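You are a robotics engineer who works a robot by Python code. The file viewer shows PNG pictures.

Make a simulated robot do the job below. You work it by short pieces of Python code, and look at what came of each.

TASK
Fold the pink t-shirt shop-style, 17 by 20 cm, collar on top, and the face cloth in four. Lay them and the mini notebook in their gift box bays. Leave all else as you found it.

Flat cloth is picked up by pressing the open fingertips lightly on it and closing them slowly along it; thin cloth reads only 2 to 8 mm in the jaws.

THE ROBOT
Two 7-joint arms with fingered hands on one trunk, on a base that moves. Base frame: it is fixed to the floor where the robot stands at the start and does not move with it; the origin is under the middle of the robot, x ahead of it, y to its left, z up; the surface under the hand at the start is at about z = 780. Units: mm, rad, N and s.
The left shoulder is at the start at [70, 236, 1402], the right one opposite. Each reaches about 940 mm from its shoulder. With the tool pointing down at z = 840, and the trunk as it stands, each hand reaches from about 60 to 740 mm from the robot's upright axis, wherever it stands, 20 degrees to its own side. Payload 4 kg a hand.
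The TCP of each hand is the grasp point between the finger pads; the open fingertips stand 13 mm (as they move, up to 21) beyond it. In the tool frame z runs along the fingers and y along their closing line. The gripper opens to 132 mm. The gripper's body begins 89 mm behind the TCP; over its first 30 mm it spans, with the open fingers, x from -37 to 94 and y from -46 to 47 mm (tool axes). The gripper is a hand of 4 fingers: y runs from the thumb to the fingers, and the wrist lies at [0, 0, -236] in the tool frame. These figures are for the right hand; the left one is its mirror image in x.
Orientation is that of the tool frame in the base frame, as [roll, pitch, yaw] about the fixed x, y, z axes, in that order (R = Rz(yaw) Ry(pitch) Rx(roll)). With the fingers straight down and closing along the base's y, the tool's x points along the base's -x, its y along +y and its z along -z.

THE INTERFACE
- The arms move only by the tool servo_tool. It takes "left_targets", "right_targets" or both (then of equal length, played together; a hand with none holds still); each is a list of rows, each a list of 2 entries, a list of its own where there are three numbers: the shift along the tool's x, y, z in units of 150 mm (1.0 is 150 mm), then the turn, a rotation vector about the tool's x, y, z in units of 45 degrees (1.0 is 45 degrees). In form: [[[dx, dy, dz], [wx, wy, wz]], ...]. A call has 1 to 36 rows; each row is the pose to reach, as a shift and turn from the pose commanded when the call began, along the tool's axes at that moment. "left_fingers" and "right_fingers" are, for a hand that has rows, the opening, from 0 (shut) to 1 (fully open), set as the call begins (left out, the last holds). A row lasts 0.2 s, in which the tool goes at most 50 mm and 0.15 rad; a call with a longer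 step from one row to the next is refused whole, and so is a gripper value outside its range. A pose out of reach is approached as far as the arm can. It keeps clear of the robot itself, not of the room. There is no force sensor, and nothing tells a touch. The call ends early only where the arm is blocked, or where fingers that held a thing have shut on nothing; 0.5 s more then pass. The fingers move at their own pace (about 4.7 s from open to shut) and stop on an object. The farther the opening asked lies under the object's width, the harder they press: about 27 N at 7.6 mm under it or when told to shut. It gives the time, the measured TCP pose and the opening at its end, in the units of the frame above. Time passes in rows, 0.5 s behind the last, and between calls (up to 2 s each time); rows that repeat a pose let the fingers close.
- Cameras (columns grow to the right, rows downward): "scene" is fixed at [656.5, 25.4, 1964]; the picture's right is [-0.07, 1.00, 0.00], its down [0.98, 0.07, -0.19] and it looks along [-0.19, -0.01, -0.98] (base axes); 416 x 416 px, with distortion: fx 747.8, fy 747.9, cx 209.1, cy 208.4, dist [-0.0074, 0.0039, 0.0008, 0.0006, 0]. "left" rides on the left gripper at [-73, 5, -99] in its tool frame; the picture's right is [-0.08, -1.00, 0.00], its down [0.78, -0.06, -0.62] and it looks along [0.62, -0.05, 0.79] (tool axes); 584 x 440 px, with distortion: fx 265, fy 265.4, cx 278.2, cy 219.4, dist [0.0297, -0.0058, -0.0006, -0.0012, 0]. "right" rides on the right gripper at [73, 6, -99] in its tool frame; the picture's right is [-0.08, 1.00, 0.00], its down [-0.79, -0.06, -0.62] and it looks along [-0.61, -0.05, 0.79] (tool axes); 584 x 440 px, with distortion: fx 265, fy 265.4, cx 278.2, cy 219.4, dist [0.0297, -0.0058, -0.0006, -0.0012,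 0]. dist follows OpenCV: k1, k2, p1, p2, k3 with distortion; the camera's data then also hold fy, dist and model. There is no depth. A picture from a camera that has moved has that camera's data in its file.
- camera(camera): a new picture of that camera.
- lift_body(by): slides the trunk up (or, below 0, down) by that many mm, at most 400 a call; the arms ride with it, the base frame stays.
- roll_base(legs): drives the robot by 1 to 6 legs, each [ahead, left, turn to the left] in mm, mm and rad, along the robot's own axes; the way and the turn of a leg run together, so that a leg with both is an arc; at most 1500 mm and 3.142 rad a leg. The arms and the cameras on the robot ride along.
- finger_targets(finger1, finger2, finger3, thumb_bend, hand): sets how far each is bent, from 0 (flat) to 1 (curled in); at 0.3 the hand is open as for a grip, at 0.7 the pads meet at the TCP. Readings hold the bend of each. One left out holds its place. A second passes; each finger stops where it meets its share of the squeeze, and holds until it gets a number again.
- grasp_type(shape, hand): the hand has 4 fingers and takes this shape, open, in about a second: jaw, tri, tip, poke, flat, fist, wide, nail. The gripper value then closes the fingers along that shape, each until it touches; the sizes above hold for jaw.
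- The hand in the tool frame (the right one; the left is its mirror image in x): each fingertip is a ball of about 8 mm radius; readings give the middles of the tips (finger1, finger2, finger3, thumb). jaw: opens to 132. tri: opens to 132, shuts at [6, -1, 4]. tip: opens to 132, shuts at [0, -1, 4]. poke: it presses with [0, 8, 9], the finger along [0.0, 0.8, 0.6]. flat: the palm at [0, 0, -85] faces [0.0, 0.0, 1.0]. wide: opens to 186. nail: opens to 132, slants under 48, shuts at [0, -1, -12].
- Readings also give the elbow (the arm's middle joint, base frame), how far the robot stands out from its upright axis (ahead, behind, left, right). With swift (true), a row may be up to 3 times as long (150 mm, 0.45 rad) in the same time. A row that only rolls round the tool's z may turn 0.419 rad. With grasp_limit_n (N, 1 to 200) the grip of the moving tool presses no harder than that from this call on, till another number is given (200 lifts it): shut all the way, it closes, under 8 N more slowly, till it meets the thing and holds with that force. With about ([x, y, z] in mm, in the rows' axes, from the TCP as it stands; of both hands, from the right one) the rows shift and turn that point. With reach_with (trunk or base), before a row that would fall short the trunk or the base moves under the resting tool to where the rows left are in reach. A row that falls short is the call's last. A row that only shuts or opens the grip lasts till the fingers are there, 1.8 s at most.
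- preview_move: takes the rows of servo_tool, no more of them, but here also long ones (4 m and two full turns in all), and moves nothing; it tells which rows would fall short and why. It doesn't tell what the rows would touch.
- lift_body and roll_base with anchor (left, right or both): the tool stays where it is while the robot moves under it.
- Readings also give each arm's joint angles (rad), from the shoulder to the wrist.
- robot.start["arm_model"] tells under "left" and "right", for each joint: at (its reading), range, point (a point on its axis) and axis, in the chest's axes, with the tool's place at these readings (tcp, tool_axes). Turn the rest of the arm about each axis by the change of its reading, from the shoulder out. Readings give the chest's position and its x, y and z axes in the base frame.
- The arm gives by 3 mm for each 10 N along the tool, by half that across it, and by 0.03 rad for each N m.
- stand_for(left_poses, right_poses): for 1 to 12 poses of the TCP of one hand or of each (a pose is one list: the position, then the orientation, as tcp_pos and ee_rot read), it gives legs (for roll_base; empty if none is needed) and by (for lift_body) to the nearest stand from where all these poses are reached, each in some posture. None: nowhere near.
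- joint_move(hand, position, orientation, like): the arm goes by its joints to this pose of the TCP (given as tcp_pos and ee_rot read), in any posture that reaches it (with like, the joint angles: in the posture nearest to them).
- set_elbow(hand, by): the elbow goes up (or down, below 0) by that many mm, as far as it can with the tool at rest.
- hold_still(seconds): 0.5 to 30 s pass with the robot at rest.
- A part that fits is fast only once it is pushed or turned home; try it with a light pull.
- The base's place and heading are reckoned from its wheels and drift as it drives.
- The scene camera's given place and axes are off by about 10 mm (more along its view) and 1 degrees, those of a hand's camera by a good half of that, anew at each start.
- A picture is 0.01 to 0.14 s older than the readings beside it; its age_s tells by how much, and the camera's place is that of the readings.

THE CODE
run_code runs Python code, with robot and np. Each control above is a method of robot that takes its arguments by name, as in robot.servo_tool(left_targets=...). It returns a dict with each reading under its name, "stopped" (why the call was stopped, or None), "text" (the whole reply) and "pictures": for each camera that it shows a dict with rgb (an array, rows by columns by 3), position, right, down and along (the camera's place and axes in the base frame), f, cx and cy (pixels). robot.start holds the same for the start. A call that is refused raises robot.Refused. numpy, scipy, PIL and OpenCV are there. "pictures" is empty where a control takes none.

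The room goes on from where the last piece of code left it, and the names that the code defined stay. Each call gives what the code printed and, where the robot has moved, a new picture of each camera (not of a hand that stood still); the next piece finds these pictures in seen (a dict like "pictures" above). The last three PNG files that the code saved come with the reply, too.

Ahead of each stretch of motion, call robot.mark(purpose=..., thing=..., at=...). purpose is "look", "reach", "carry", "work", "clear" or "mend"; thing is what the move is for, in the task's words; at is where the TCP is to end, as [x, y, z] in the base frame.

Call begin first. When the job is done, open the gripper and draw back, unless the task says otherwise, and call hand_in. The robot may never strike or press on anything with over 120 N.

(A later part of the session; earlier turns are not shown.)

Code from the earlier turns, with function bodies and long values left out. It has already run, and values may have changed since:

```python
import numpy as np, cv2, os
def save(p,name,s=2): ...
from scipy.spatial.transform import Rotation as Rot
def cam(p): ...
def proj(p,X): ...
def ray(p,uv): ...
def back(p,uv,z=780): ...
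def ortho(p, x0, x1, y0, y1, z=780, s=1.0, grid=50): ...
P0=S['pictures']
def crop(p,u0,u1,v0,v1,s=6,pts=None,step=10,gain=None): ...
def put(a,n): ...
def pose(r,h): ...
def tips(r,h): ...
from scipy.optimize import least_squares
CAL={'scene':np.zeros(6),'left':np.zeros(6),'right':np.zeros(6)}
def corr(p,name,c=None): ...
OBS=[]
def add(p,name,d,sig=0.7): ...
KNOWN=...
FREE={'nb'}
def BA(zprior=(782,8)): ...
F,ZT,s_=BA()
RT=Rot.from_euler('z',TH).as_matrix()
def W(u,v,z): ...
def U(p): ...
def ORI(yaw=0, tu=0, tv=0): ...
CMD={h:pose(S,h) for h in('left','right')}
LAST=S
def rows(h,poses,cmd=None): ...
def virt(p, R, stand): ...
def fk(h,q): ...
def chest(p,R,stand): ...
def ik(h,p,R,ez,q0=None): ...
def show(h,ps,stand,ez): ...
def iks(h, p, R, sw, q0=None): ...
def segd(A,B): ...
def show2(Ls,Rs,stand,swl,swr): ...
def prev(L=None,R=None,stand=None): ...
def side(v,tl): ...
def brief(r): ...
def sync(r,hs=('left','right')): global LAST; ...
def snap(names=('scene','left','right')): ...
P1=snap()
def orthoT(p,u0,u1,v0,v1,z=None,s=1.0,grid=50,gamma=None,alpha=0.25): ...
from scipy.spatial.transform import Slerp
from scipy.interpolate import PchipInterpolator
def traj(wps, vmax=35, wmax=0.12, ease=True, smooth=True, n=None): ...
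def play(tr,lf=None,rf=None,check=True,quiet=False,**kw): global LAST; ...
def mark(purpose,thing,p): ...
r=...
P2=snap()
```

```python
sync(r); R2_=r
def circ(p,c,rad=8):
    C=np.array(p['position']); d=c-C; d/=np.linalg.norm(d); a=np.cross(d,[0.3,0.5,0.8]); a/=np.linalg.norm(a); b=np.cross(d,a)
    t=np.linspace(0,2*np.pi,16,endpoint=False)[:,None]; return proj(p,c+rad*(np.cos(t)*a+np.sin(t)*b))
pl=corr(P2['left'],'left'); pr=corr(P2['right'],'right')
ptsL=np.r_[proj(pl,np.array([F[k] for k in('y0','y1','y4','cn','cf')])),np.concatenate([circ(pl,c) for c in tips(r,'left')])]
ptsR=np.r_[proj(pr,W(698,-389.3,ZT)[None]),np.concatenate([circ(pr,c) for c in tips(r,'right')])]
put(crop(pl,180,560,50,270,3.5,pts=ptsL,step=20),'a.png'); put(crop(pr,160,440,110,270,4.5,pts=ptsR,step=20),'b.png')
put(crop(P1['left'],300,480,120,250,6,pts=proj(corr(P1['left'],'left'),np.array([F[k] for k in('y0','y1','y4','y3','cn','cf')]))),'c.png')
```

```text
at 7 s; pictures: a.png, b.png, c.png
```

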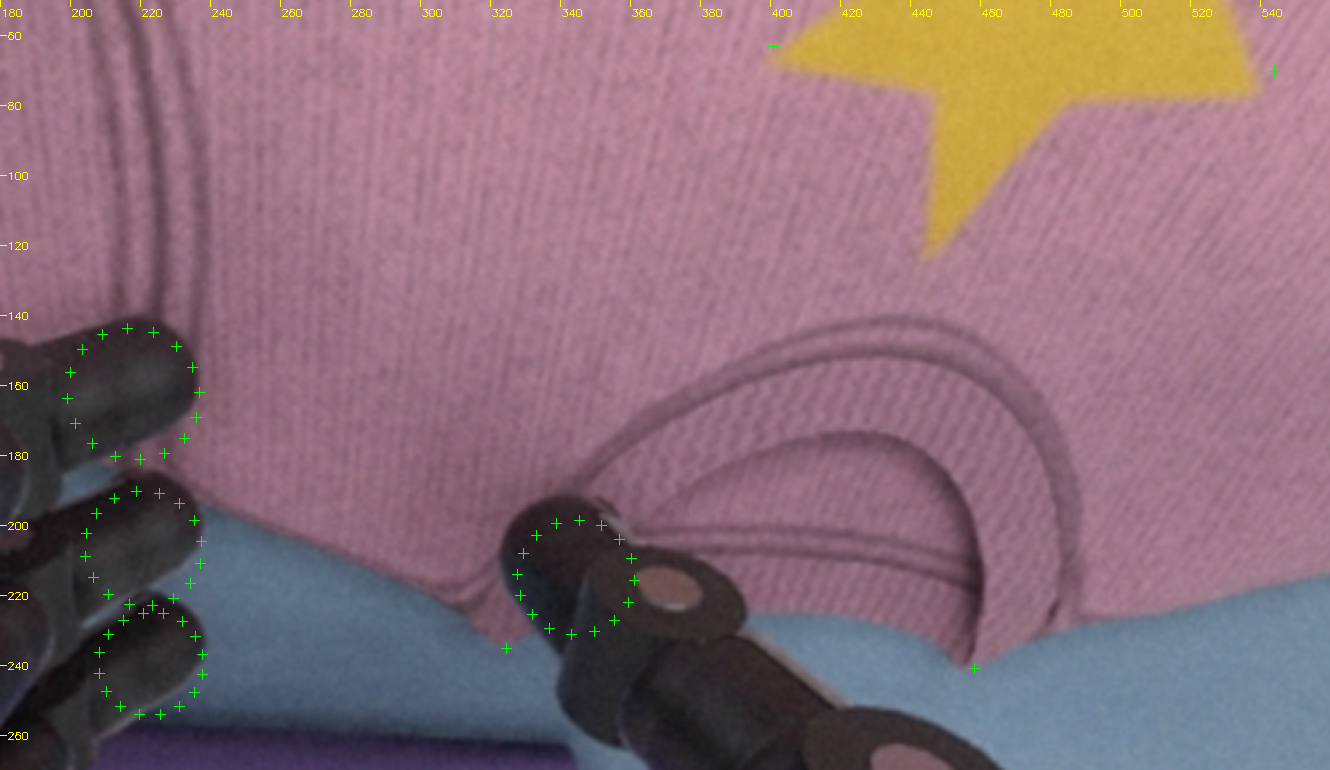

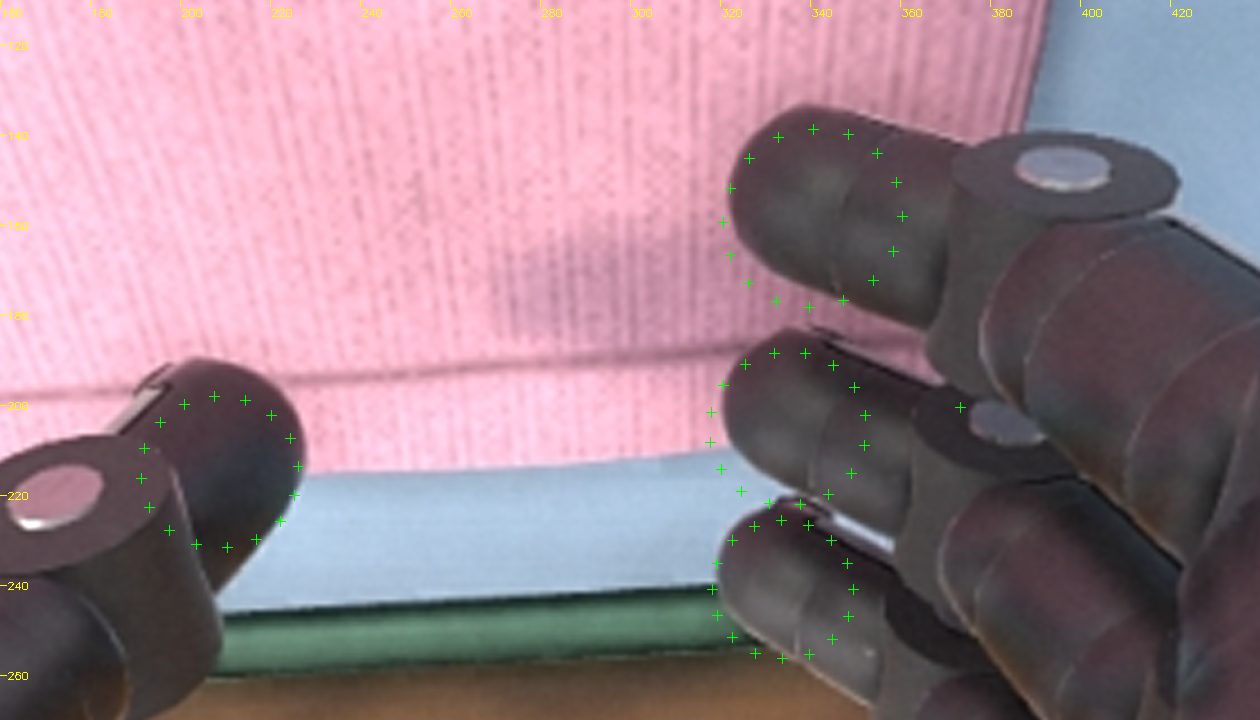

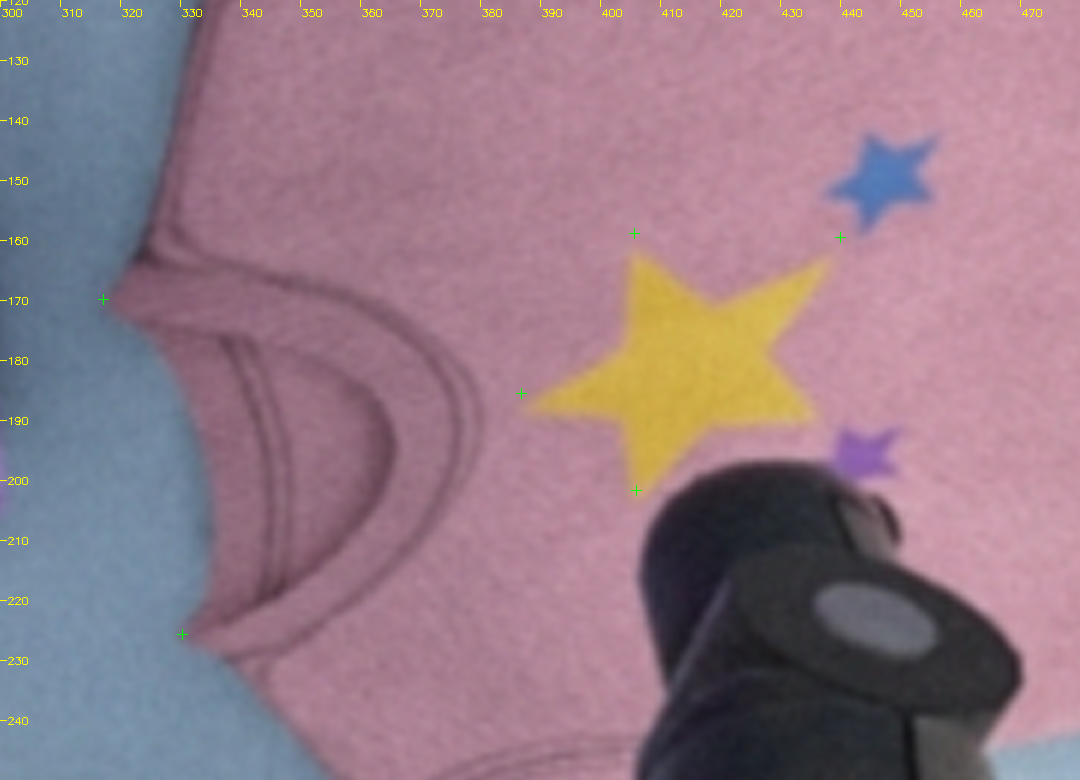

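```python
add(P2['left'],'left',dict(y0=(443.5,126),y1=(541,77),y4=(398,68),cn=(456,241),cf=(324,234)),1.2)
add(P1['left'],'left',dict(y0=(386.7,188),y4=(405.5,161),y3=(439,162.5),y2=(436.5,190),cn=(331,226.5),cf=(317.5,170),blu=(447.2,149.7),fc_nr=(287,319.5)),1.0)
add(P0['scene'],'scene',dict(blu=(249.1,319.2)))
add(P0['right'],'right',dict(hemf=(363,254)),1.2); add(P1['right'],'right',dict(hemf=(368,150),red=(245,23)),1.2)
tl_=tips(r,'left'); tr_=tips(r,'right')
for P,uv in zip(tl_,[(217.5,159.5),(220.5,201.5),(223,234.5),(340,208.5)]): KNOWN.append((P2['left'],'left',P,uv,2.0))
for P,uv in zip(tr_,[(341.5,153),(337.5,200),(334.5,236),(209,208.5)]): KNOWN.append((P2['right'],'right',P,uv,2.0))
def BA(zprior=(781,8)):
    names=sorted({o[2] for o in OBS}); X0=[]
    pics=list({id(o[0]):1 for o in OBS if o[1]!='scene'})
    for n in names:
        o=[o for o in OBS if o[2]==n][0]; X0.append(back(corr(o[0],o[1]),o[3]))
    nx=19+3*len(names)
    x0=np.r_[CAL['scene'],CAL['left'],CAL['right'],780,np.array(X0).ravel(),np.zeros(3*len(pics))]
    def f(x):
        c={'scene':x[:6],'left':x[6:12],'right':x[12:18]}; z=x[18]; X=x[19:nx].reshape(-1,3); O=x[nx:].reshape(-1,3); r=[]; cc={}
        def g(p,nm):
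            if id(p) not in cc: cc[id(p)]=corr(p,nm,c[nm])
            return cc[id(p)]
        for p,nm,k,uv,s in OBS: r+=list((proj(g(p,nm),X[names.index(k)]+(O[pics.index(id(p))] if nm!='scene' else 0))-uv)/s)
        for p,nm,P,uv,s in KNOWN: r+=list((proj(g(p,nm),P)-np.array(uv))/s)
        for i,n in enumerate(names): r.append((X[i,2]-z)/(60 if n in FREE else 0.7))
        r+=list(c['scene']/np.array([7,7,12,.012,.012,.012]))
        for h in('left','right'): r+=list(c[h]/np.array([4,4,4,.007,.007,.007]))
        r.append((z-zprior[0])/zprior[1]); r+=list(O.ravel()/2.0)
        return np.array(r)
    s=least_squares(f,x0,x_scale='jac'); x=s.x
    CAL['scene'],CAL['left'],CAL['right']=x[:6],x[6:12],x[12:18]
    cov=np.linalg.inv(s.jac.T@s.jac)
    print('cost',s.cost,'n',len(s.fun),'z',x[18],'+-',cov[18,18]**.5); print(U(x[nx:].reshape(-1,3)))
    for k in CAL: print(k,CAL[k][:3],np.degrees(CAL[k][3:]))
    return dict(zip(names,x[19:nx].reshape(-1,3))),x[18],s
F,ZT,s_=BA()
for k,v in F.items(): print(k,U(v))
pr=corr(P2['right'],'right')
for z in(774,778,782,786): print(z,U(back(pr,[(413,2),(393,110),(320,210),(228,215.5),(320,187),(228,194.5)],z))[:,:2].round(1).tolist())
```

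```text
cost 24.685686951424948 n 159 z 781.7736163967423 +- 2.3529841948894843
[[ 0.74 -0.62  0.28]
 [ 0.88 -1.32  0.1 ]
 [-0.68  1.77 -0.94]
 [-1.79 -0.11  0.79]
 [-0.54 -0.48 -0.14]]
scene [-2.14 -0.55 -9.03] [-0.   -0.79 -0.26]
left [-0.99  0.62 -7.51] [-0.2  -0.29 -0.15]
right [2.21 1.41 0.34] [ 0.09  0.31 -0.1 ]
apn [ 391.87 -156.14  781.18]
blu [ 582.22 -145.09  781.76]
cf [596.65  17.98 781.05]
cn [494.19  16.37 781.12]
fc_nr [260.21 150.24 782.07]
hemf [ 696.5  -389.21  781.79]
hemn [ 393.43 -389.2   781.83]
nb [308.95  99.1  794.75]
pur [ 509.21 -146.38  781.97]
red [ 523.01 -466.12  781.68]
y0 [545.78 -69.86 782.11]
y1 [509.84 -96.15 782.39]
y2 [ 523.39 -137.33  782.14]
y3 [ 567.14 -137.07  782.01]
y4 [580.59 -94.98 781.73]
774 [[700.9, -291.4], [701.2, -336.2], [663.3, -400.5], [597.8, -400.5], [662.8, -381.7], [601.2, -383.0]]
778 [[699.3, -291.3], [699.6, -334.9], [662.7, -397.6], [598.9, -397.6], [662.3, -379.3], [602.2, -380.5]]
782 [[697.8, -291.3], [698.1, -333.7], [662.1, -394.6], [600.1, -394.6], [661.7, -376.8], [603.3, -378.1]]
786 [[696.2, -291.2], [696.5, -332.4], [661.6, -391.7], [601.3, -391.7], [661.2, -374.4], [604.4, -375.6]]
at 7 s; pictures: none, as the robot has not moved
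```

```python
mark('reach','pink t-shirt',W(633,-35,792))
tr=traj({'left':[(W(633,-35,792),ORI(-90))],'right':[(W(633,-362,792),ORI(-90))]},vmax=9)
r=play(tr); print(r['left_fingertips'],r['right_fingertips'])
P3=snap()
```

```text
t 8.6 stopped None base [138.8, -1.0, -0.001] trunk [-926.0, 14.0]
left uvz [634.11 -35.46 795.9 ] dcmd [ 1.11 -0.46  3.9 ] drot [-0.11 -0.32  0.01] open 43.7 bend [0.57, 0.57, 0.57, 0.57] q [ 0.06  0.02 -0.11  1.41 -0.2  -1.46  0.66] elb [ 323.  134. 1103.]
right uvz [ 633.68 -361.66  794.9 ] dcmd [0.68 0.34 2.9 ] drot [ 0.   -0.32  0.01] open 43.7 bend [0.57, 0.57, 0.57, 0.57] q [ 0.48 -0.2  -0.11  0.79  0.41 -1.26 -0.56] elb [ 308. -290. 1162.]
[[-22.8, 28.7, 5.0], [0.4, 28.7, 5.1], [23.0, 30.5, 5.9], [-0.6, -30.5, 3.1]] [[23.0, 28.9, 5.2], [-0.1, 28.9, 4.6], [-23.5, 29.1, 5.0], [-0.2, -29.9, 3.2]]
at 9 s; pictures: scene, right, left
```

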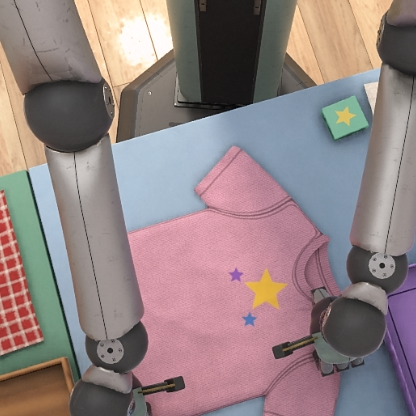

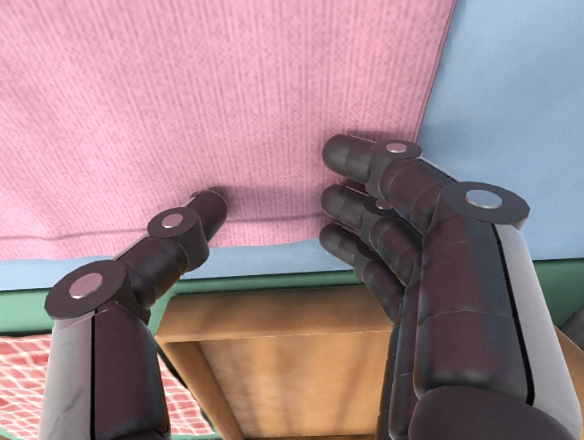

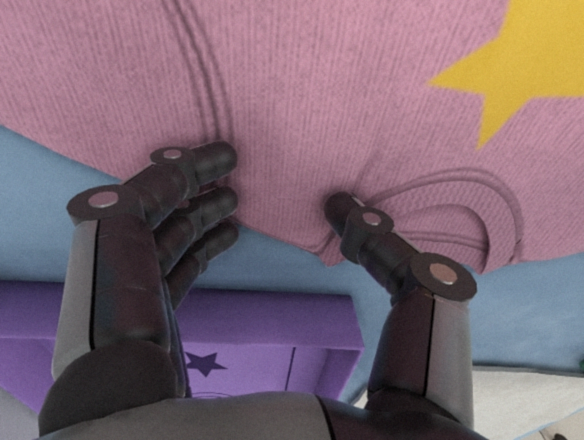

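```python
mark('reach','pink t-shirt',W(633,-35,793))
tr={'left':[(W(633,-35,793),ORI(-90,0,-1.3))]*3,'right':[(W(633,-362,792.3),ORI(-90,0,-1.3))]*3}
r=play(tr,lf=0,rf=0); print(r['left_fingertips'],r['right_fingertips'])
P4=snap()
```

```text
t 9.7 stopped None base [138.8, -1.0, -0.001] trunk [-926.0, 14.0]
left uvz [632.98 -36.21 796.  ] dcmd [-0.02 -1.21  3.  ] drot [-0.4   0.29  0.01] open 28.8 bend [0.63, 0.63, 0.64, 0.6] q [ 0.04  0.02 -0.11  1.42 -0.2  -1.45  0.67] elb [ 319.  136. 1102.]
right uvz [ 633.61 -361.85  794.9 ] dcmd [0.61 0.15 2.6 ] drot [0.17 0.12 0.01] open 29.1 bend [0.63, 0.63, 0.62, 0.61] q [ 0.47 -0.2  -0.1   0.82  0.41 -1.26 -0.57] elb [ 303. -289. 1158.]
[[-22.7, 20.7, 5.0], [0.1, 20.0, 5.3], [23.2, 17.6, 4.4], [-1.2, -25.1, 2.8]] [[23.3, 19.5, 4.8], [0.5, 20.2, 4.8], [-23.1, 20.7, 3.6], [0.0, -24.6, 2.6]]
at 10 s; pictures: scene, right, left
```

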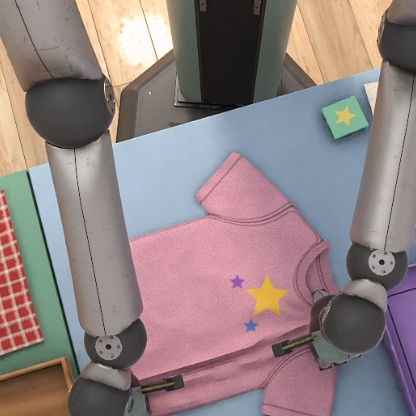

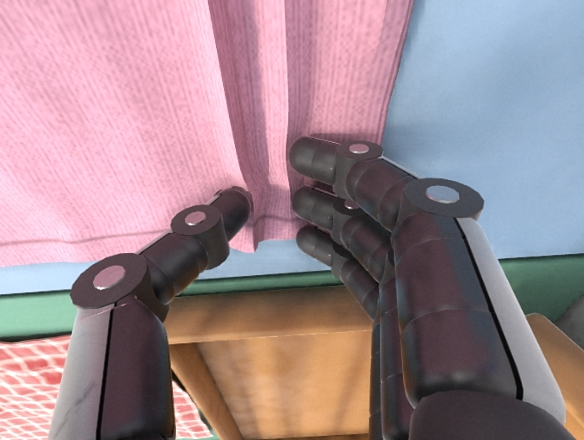

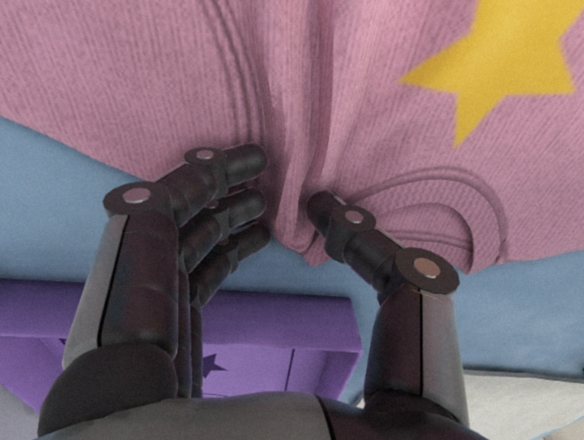

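```python
r=robot.hold_still(seconds=0.5); LAST=r; brief(r); print(r['left_fingertips'],r['right_fingertips'])
P4=snap()
def zoom(P,box=(150,450,60,300),s=2.2,n='z.png'):
    put(np.hstack([crop(P['left'],*box,s,step=50),crop(P['right'],*box,s,step=50,gain=1.6)]),n)
def top(P,n='t.png',s=1.6,box=(220,800,-450,120)):
    put(orthoT(corr(P['scene'],'scene'),*box,s=s),n)
zoom(P4); top(P4)
```

```text
t 12.8 stopped None base [138.8, -1.0, -0.001] trunk [-926.0, 14.0]
left uvz [633.14 -36.91 796.5 ] dcmd [ 0.14 -1.91  3.5 ] drot [-0.52 -0.11  0.01] open 0.0 bend [0.76, 0.7, 0.79, 0.68] q [ 0.04  0.02 -0.12  1.43 -0.2  -1.44  0.67] elb [ 319.  137. 1102.]
right uvz [ 633.42 -360.93  796.2 ] dcmd [0.42 1.07 3.9 ] drot [ 0.17 -0.22  0.01] open 0.0 bend [0.77, 0.7, 0.77, 0.73] q [ 0.46 -0.2  -0.1   0.83  0.41 -1.26 -0.57] elb [ 301. -288. 1157.]
[[-22.4, -5.9, 2.1], [-0.6, 8.1, 6.2], [23.3, -12.2, -2.2], [-0.3, -10.9, 3.3]] [[22.5, -7.9, 0.2], [0.4, 6.4, 7.6], [-22.2, -7.9, -1.4], [-0.1, -3.1, -0.5]]
at 13 s; pictures: scene, right, left, z.png, t.png
```

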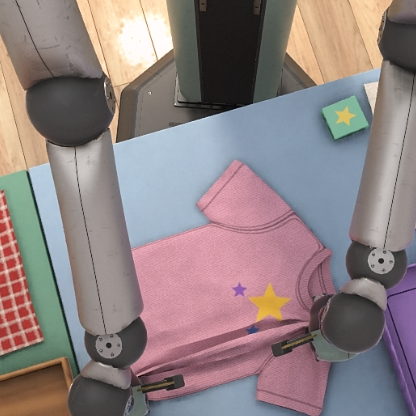

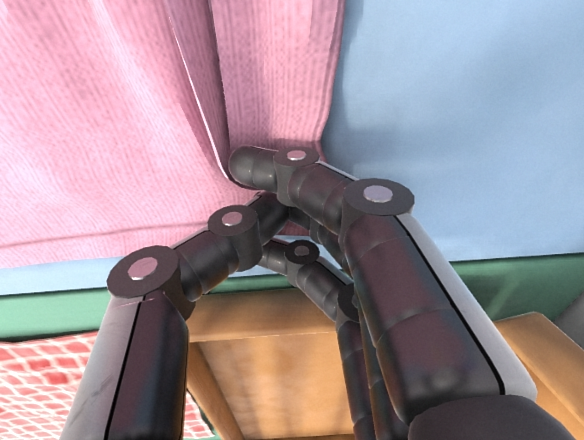

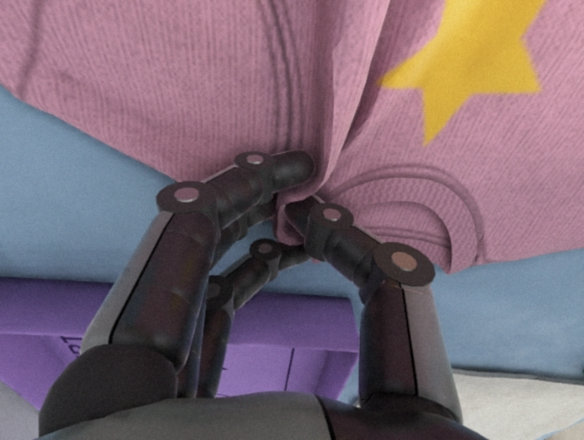

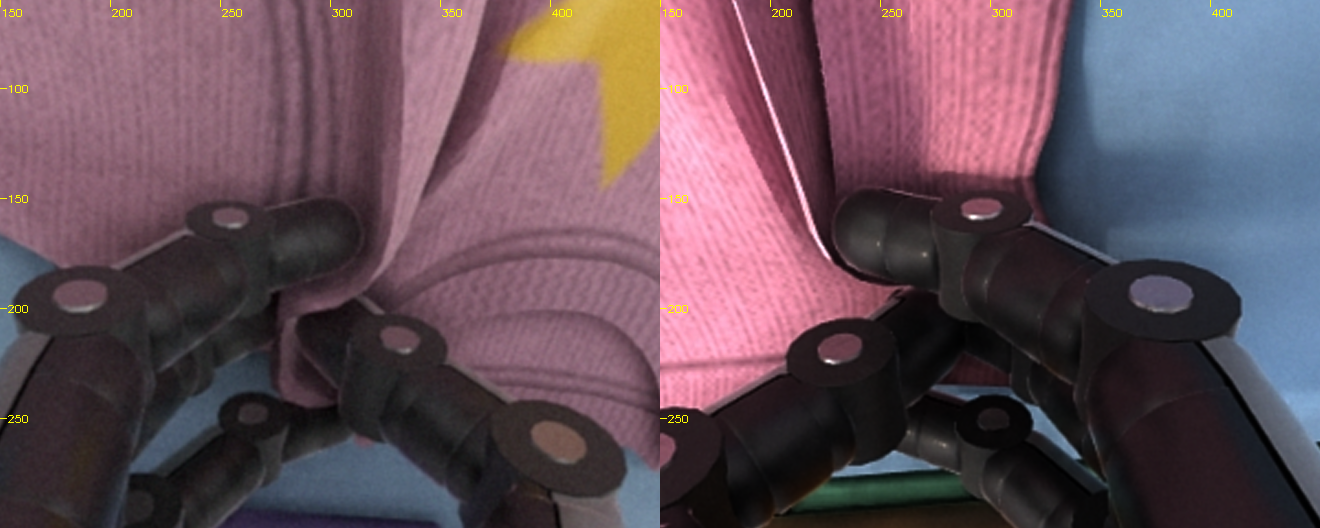

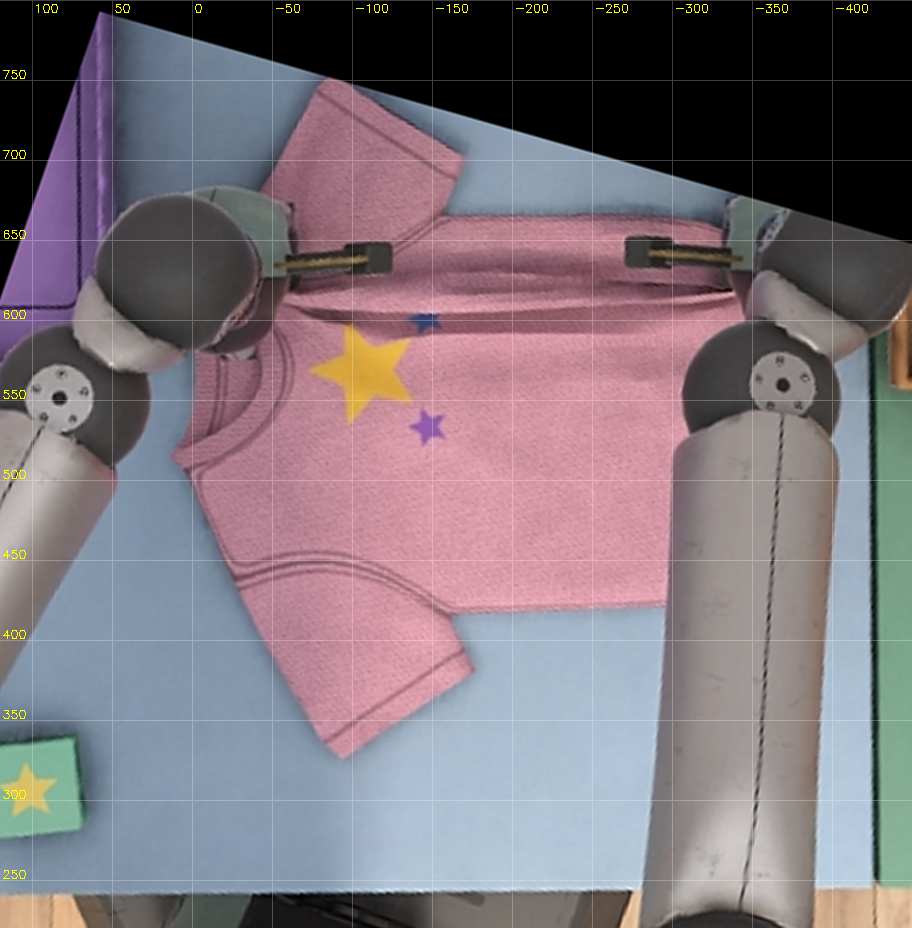

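```python
mark('work','pink t-shirt',W(585,-35,865))
tr=traj({'left':[(W(630,-35,812),ORI(-90)),(W(585,-35,865),ORI(-90))],'right':[(W(630,-362,812),ORI(-90)),(W(585,-362,865),ORI(-90))]},vmax=18)
r=play(tr); print(r['left_fingertips'],r['right_fingertips'])
P5=snap(); top(P5)
```

```text
t 14.8 stopped None base [138.8, -1.0, -0.001] trunk [-926.0, 14.0]
left uvz [585.09 -35.58 865.1 ] dcmd [ 0.09 -0.58  0.1 ] drot [-0.11 -0.03  0.07] open 0.0 bend [0.76, 0.67, 0.79, 0.71] q [-0.09 -0.01 -0.12  1.76 -0.21 -1.67  0.68] elb [ 270.  143. 1099.]
right uvz [ 584.19 -361.61  865.1 ] dcmd [-0.81  0.39  0.1 ] drot [-0.11  0.03 -0.11] open 0.0 bend [0.79, 0.69, 0.78, 0.76] q [ 0.28 -0.07 -0.31  1.32  0.57 -1.6  -0.61] elb [ 237. -305. 1123.]
[[-23.6, -7.0, 1.2], [-0.3, 10.0, 7.4], [23.3, -12.2, -2.2], [-0.3, -5.4, 1.5]] [[23.3, -13.3, -2.3], [0.2, 9.0, 8.3], [-23.5, -9.8, -2.0], [0.6, 0.1, -0.5]]
at 15 s; pictures: scene, right, left, t.png
```

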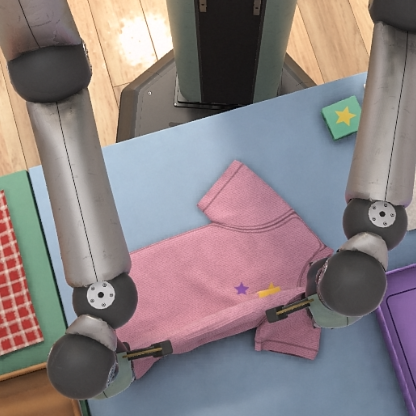

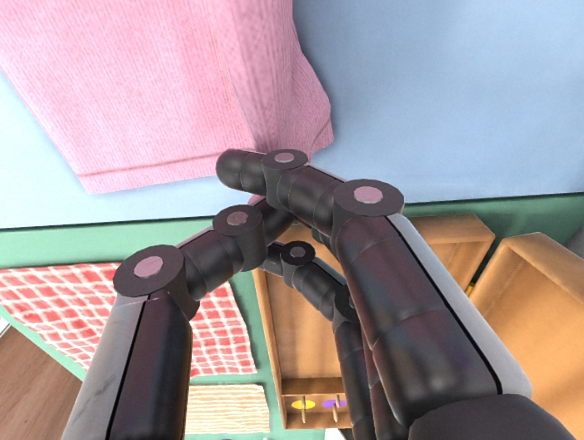

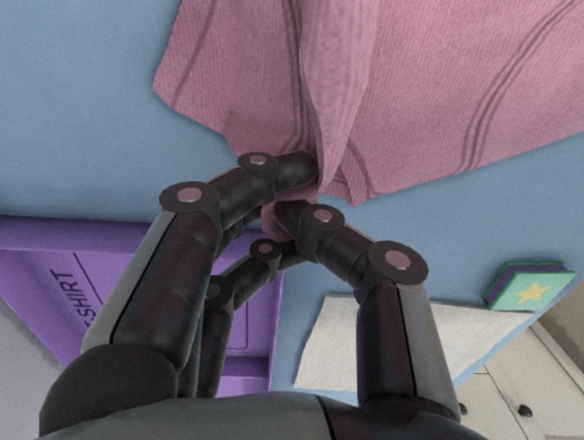

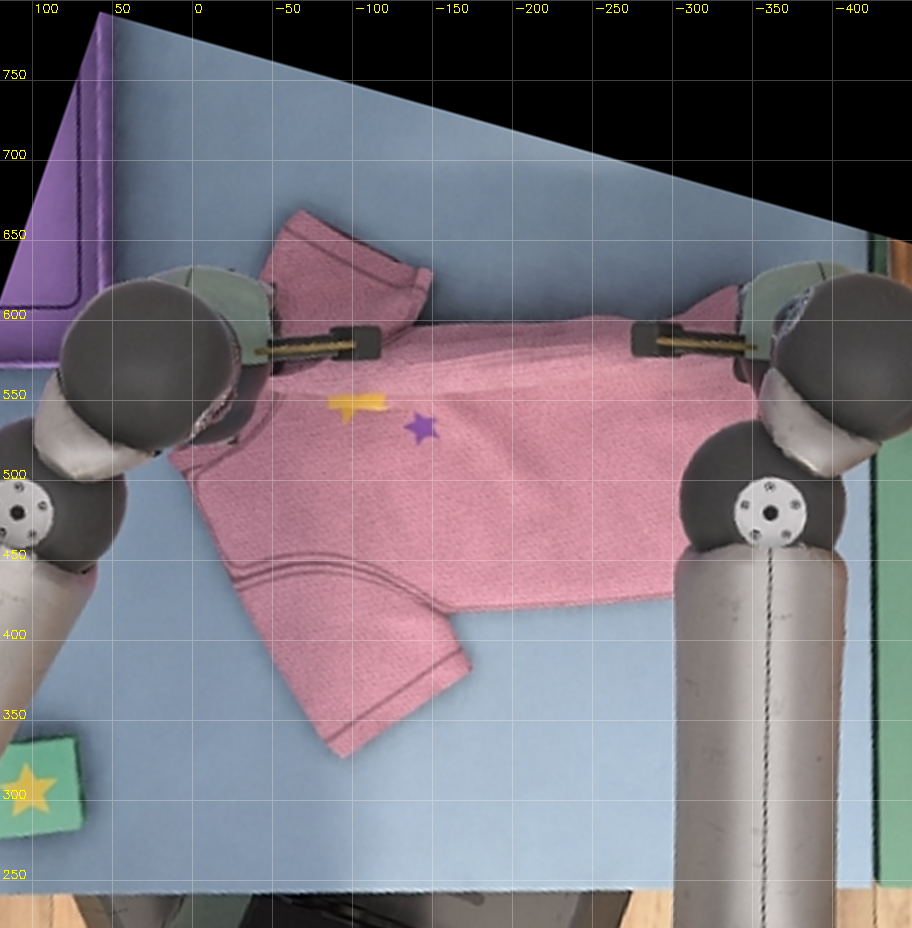

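```python
mark('work','pink t-shirt',W(498,-35,952))
tr=traj({'left':[(W(498,-35,952),ORI(-90))],'right':[(W(498,-363,952),ORI(-90))]},vmax=22)
r=play(tr); print(r['left_fingertips'],r['right_fingertips'])
P6=snap(); top(P6)
```

```text
t 17.5 stopped None base [138.8, -1.0, -0.001] trunk [-926.0, 14.0]
left uvz [498.18 -34.62 951.3 ] dcmd [ 0.18  0.38 -0.7 ] drot [-0.11 -0.03  0.01] open 0.0 bend [0.76, 0.67, 0.79, 0.71] q [-0.28 -0.03 -0.2   2.17 -0.25 -1.9   0.78] elb [ 205.  158. 1105.]
right uvz [ 497.49 -363.51  951.9 ] dcmd [-0.51 -0.51 -0.1 ] drot [-0.23 -0.09  0.01] open 0.0 bend [0.79, 0.69, 0.78, 0.76] q [ 0.12  0.18 -0.45  1.85  0.61 -1.94 -0.5 ] elb [ 156. -361. 1108.]
[[-23.6, -7.0, 1.2], [-0.3, 10.0, 7.4], [23.3, -12.2, -2.2], [-0.3, -5.4, 1.5]] [[23.3, -13.3, -2.3], [0.2, 9.0, 8.3], [-23.5, -9.8, -2.0], [0.6, 0.1, -0.5]]
at 18 s; pictures: scene, right, left, t.png
```

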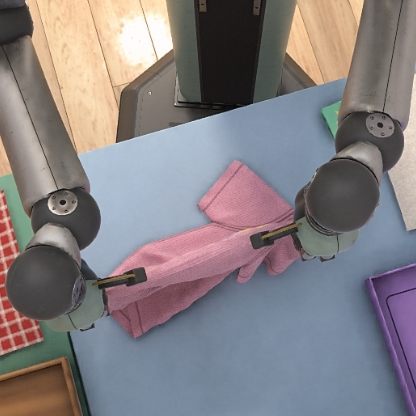

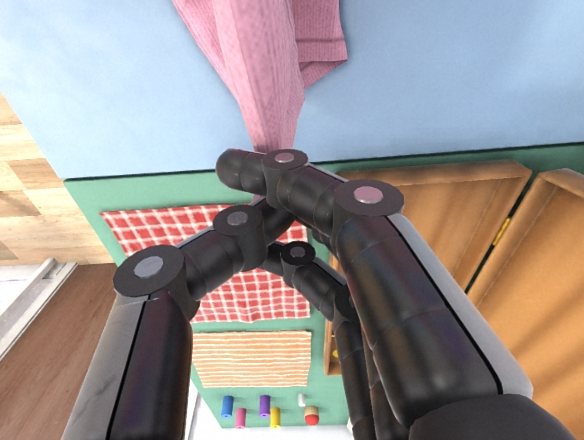

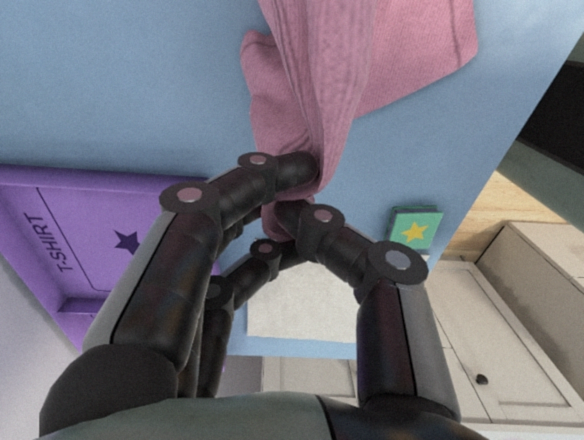

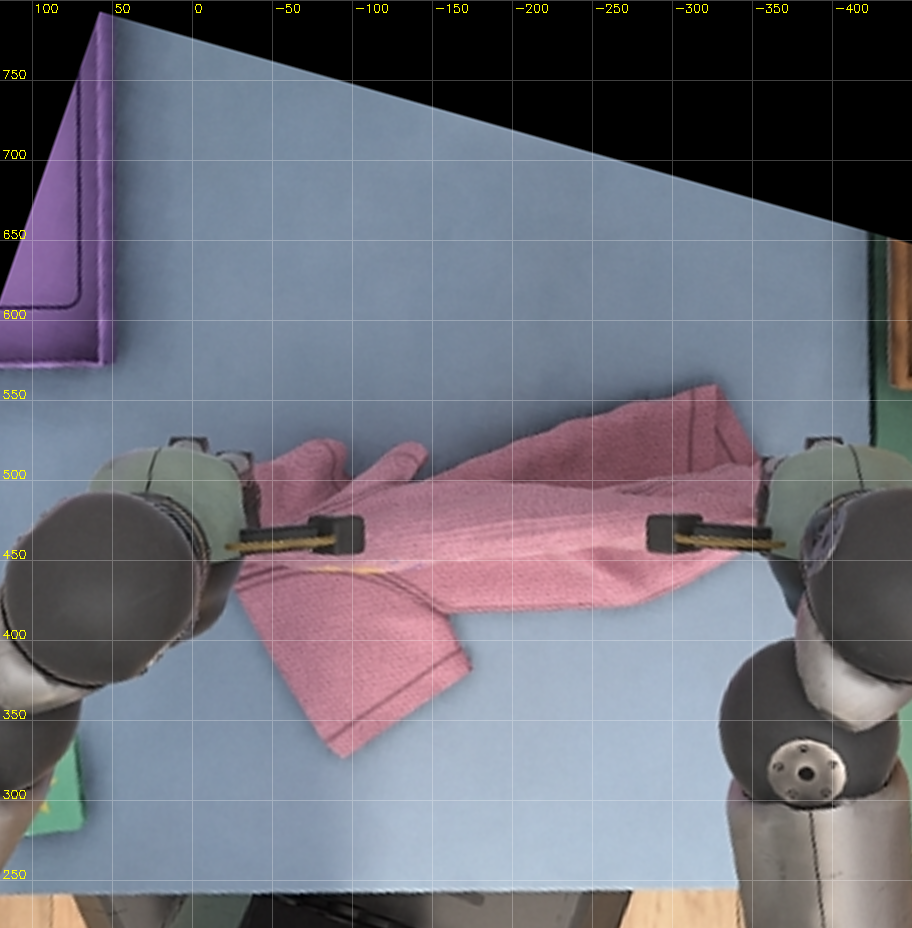

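```python
def tri(*obs):
    A=np.zeros((3,3)); b=np.zeros(3); rs=[]
    for p,nm,uv in obs:
        C,D=ray(corr(p,nm),uv); d=D[0]/np.linalg.norm(D[0]); M=np.eye(3)-np.outer(d,d); A+=M; b+=M@C; rs.append((M,C))
    X=np.linalg.solve(A,b); return U(X),round(max(np.linalg.norm(M@(X-C)) for M,C in rs),1)
print(tri((P6['scene'],'scene',(136,337)),(P6['right'],'right',(347,60))))
print(tri((P6['scene'],'scene',(241,283)),(P6['left'],'left',(243,33))),tri((P6['scene'],'scene',(274,276)),(P6['left'],'left',(243,33))))
put(crop(P6['scene'],80,340,150,360,5,step=20),'a.png')
put(np.hstack([crop(P6['left'],200,420,0,200,3,step=20),crop(P6['right'],160,380,0,200,3,step=20,gain=1.5)]),'b.png')
```

```text
(array([ 559.94, -325.64,  797.78]), np.float64(3.3))
(array([ 528.22, -121.5 ,  853.03]), np.float64(23.8)) (array([530.62, -93.35, 818.69]), np.float64(2.0))
at 18 s; pictures: a.png, b.png
```

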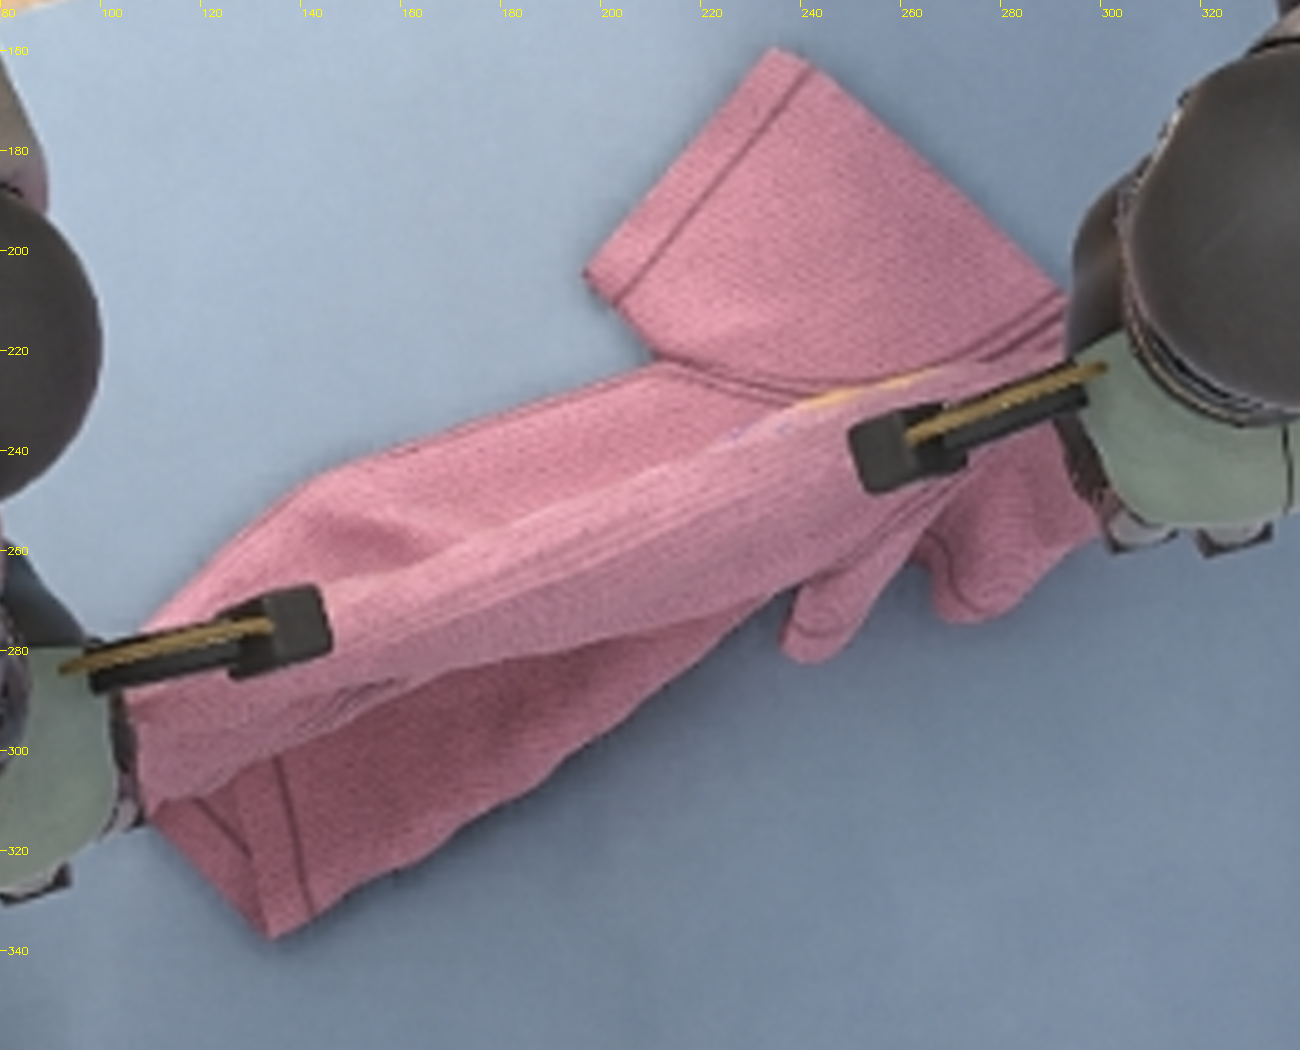

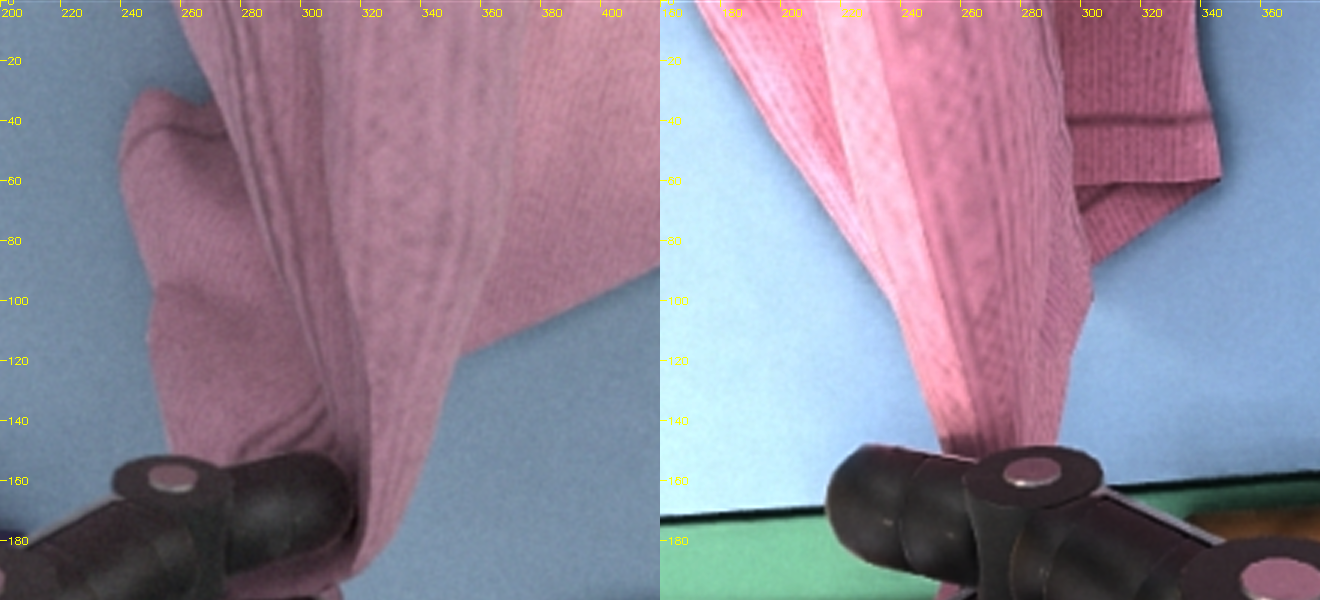

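```python
print('flap corner',tri((P6['scene'],'scene',(110,312)),(P6['right'],'right',(305,100))))
print('P5 flap',tri((P5['scene'],'scene',(137,380)),(P5['right'],'right',(325,92))))
put(np.hstack([crop(P5['right'],200,380,0,300,3.5,step=20,gain=1.2),crop(P6['right'],200,380,0,300,3.5,step=20,gain=0.9)]),'a.png')
put(crop(P5['scene'],100,340,270,400,5,step=20),'b.png')
```

```text
flap corner (array([ 519.05, -342.67,  858.21]), np.float64(1.9))
P5 flap (array([ 624.26, -343.62,  739.56]), np.float64(0.8))
at 18 s; pictures: a.png, b.png
```

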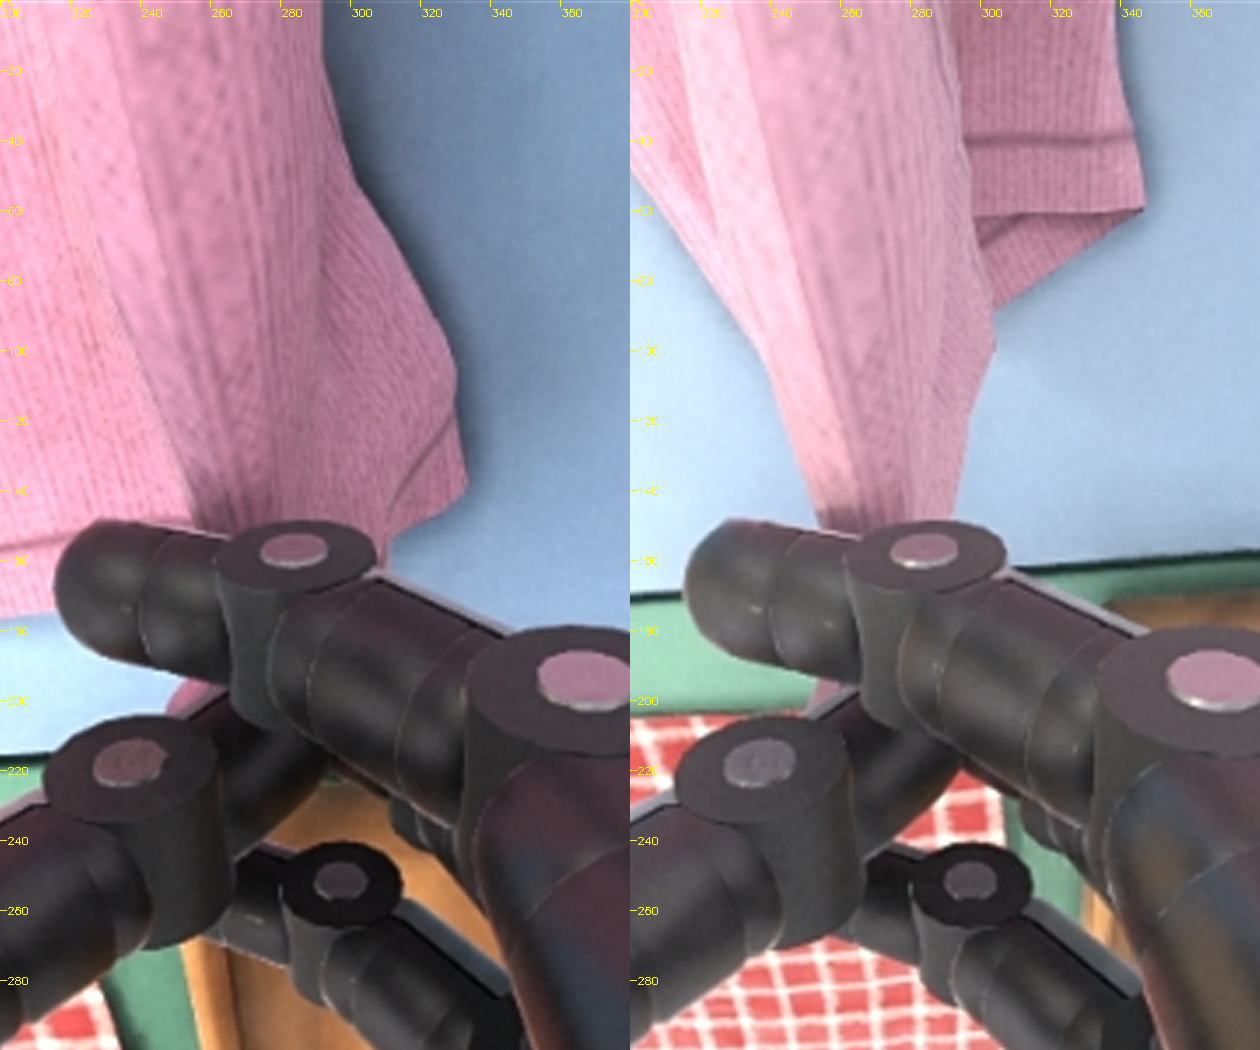

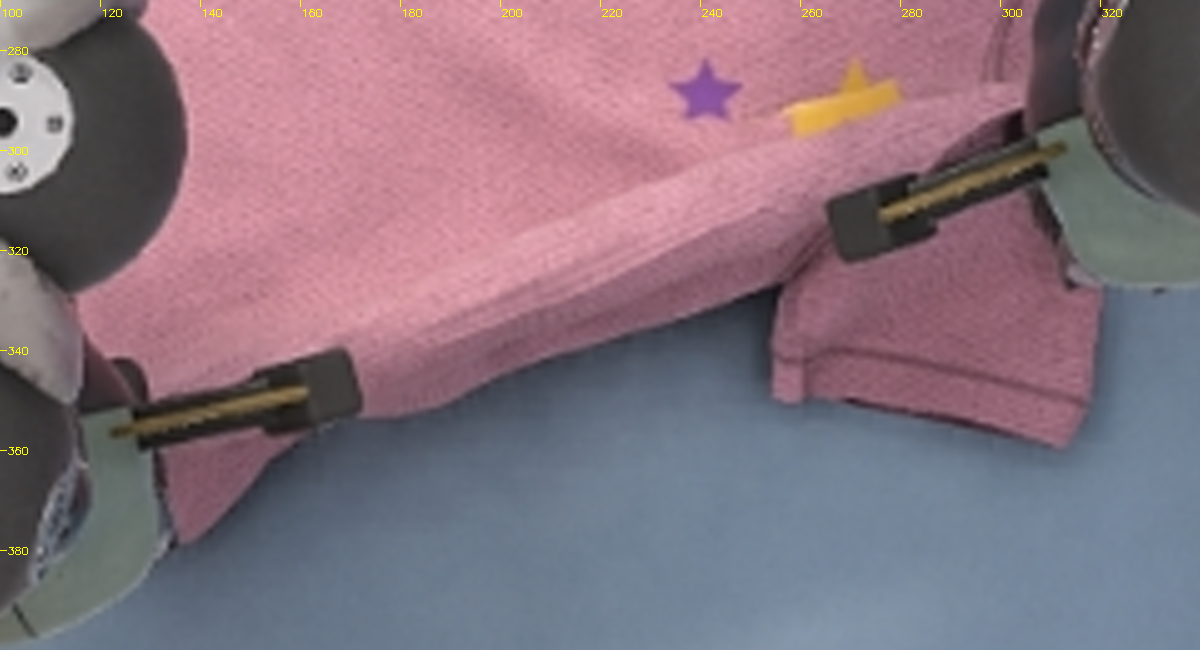

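```python
mark('work','pink t-shirt',W(666,-35,803))
pth=[(490,926),(545,900),(603,852),(648,816),(666,803)]
tr=traj({'left':[(W(u,-35,z),ORI(-90)) for u,z in pth],'right':[(W(u,-363,z),ORI(-90)) for u,z in pth]},vmax=18)
r=play(tr); 
P7=snap(); top(P7)
```

```text
t 21.4 stopped None base [138.8, -1.0, -0.001] trunk [-926.0, 14.0]
left uvz [666.37 -33.91 802.6 ] dcmd [ 0.37  1.09 -0.4 ] drot [-0.17 -0.09  0.18] open 0.0 bend [0.76, 0.67, 0.79, 0.71] q [ 0.13  0.01 -0.06  1.34 -0.23 -1.47  0.64] elb [ 347.  125. 1107.]
right uvz [ 666.78 -362.45  802.6 ] dcmd [ 0.78  0.55 -0.4 ] drot [0.11 0.03 0.01] open 0.0 bend [0.79, 0.69, 0.78, 0.76] q [ 0.63 -0.21 -0.08  0.58  0.34 -1.21 -0.48] elb [ 346. -301. 1190.]
at 21 s; pictures: scene, right, left, t.png
```

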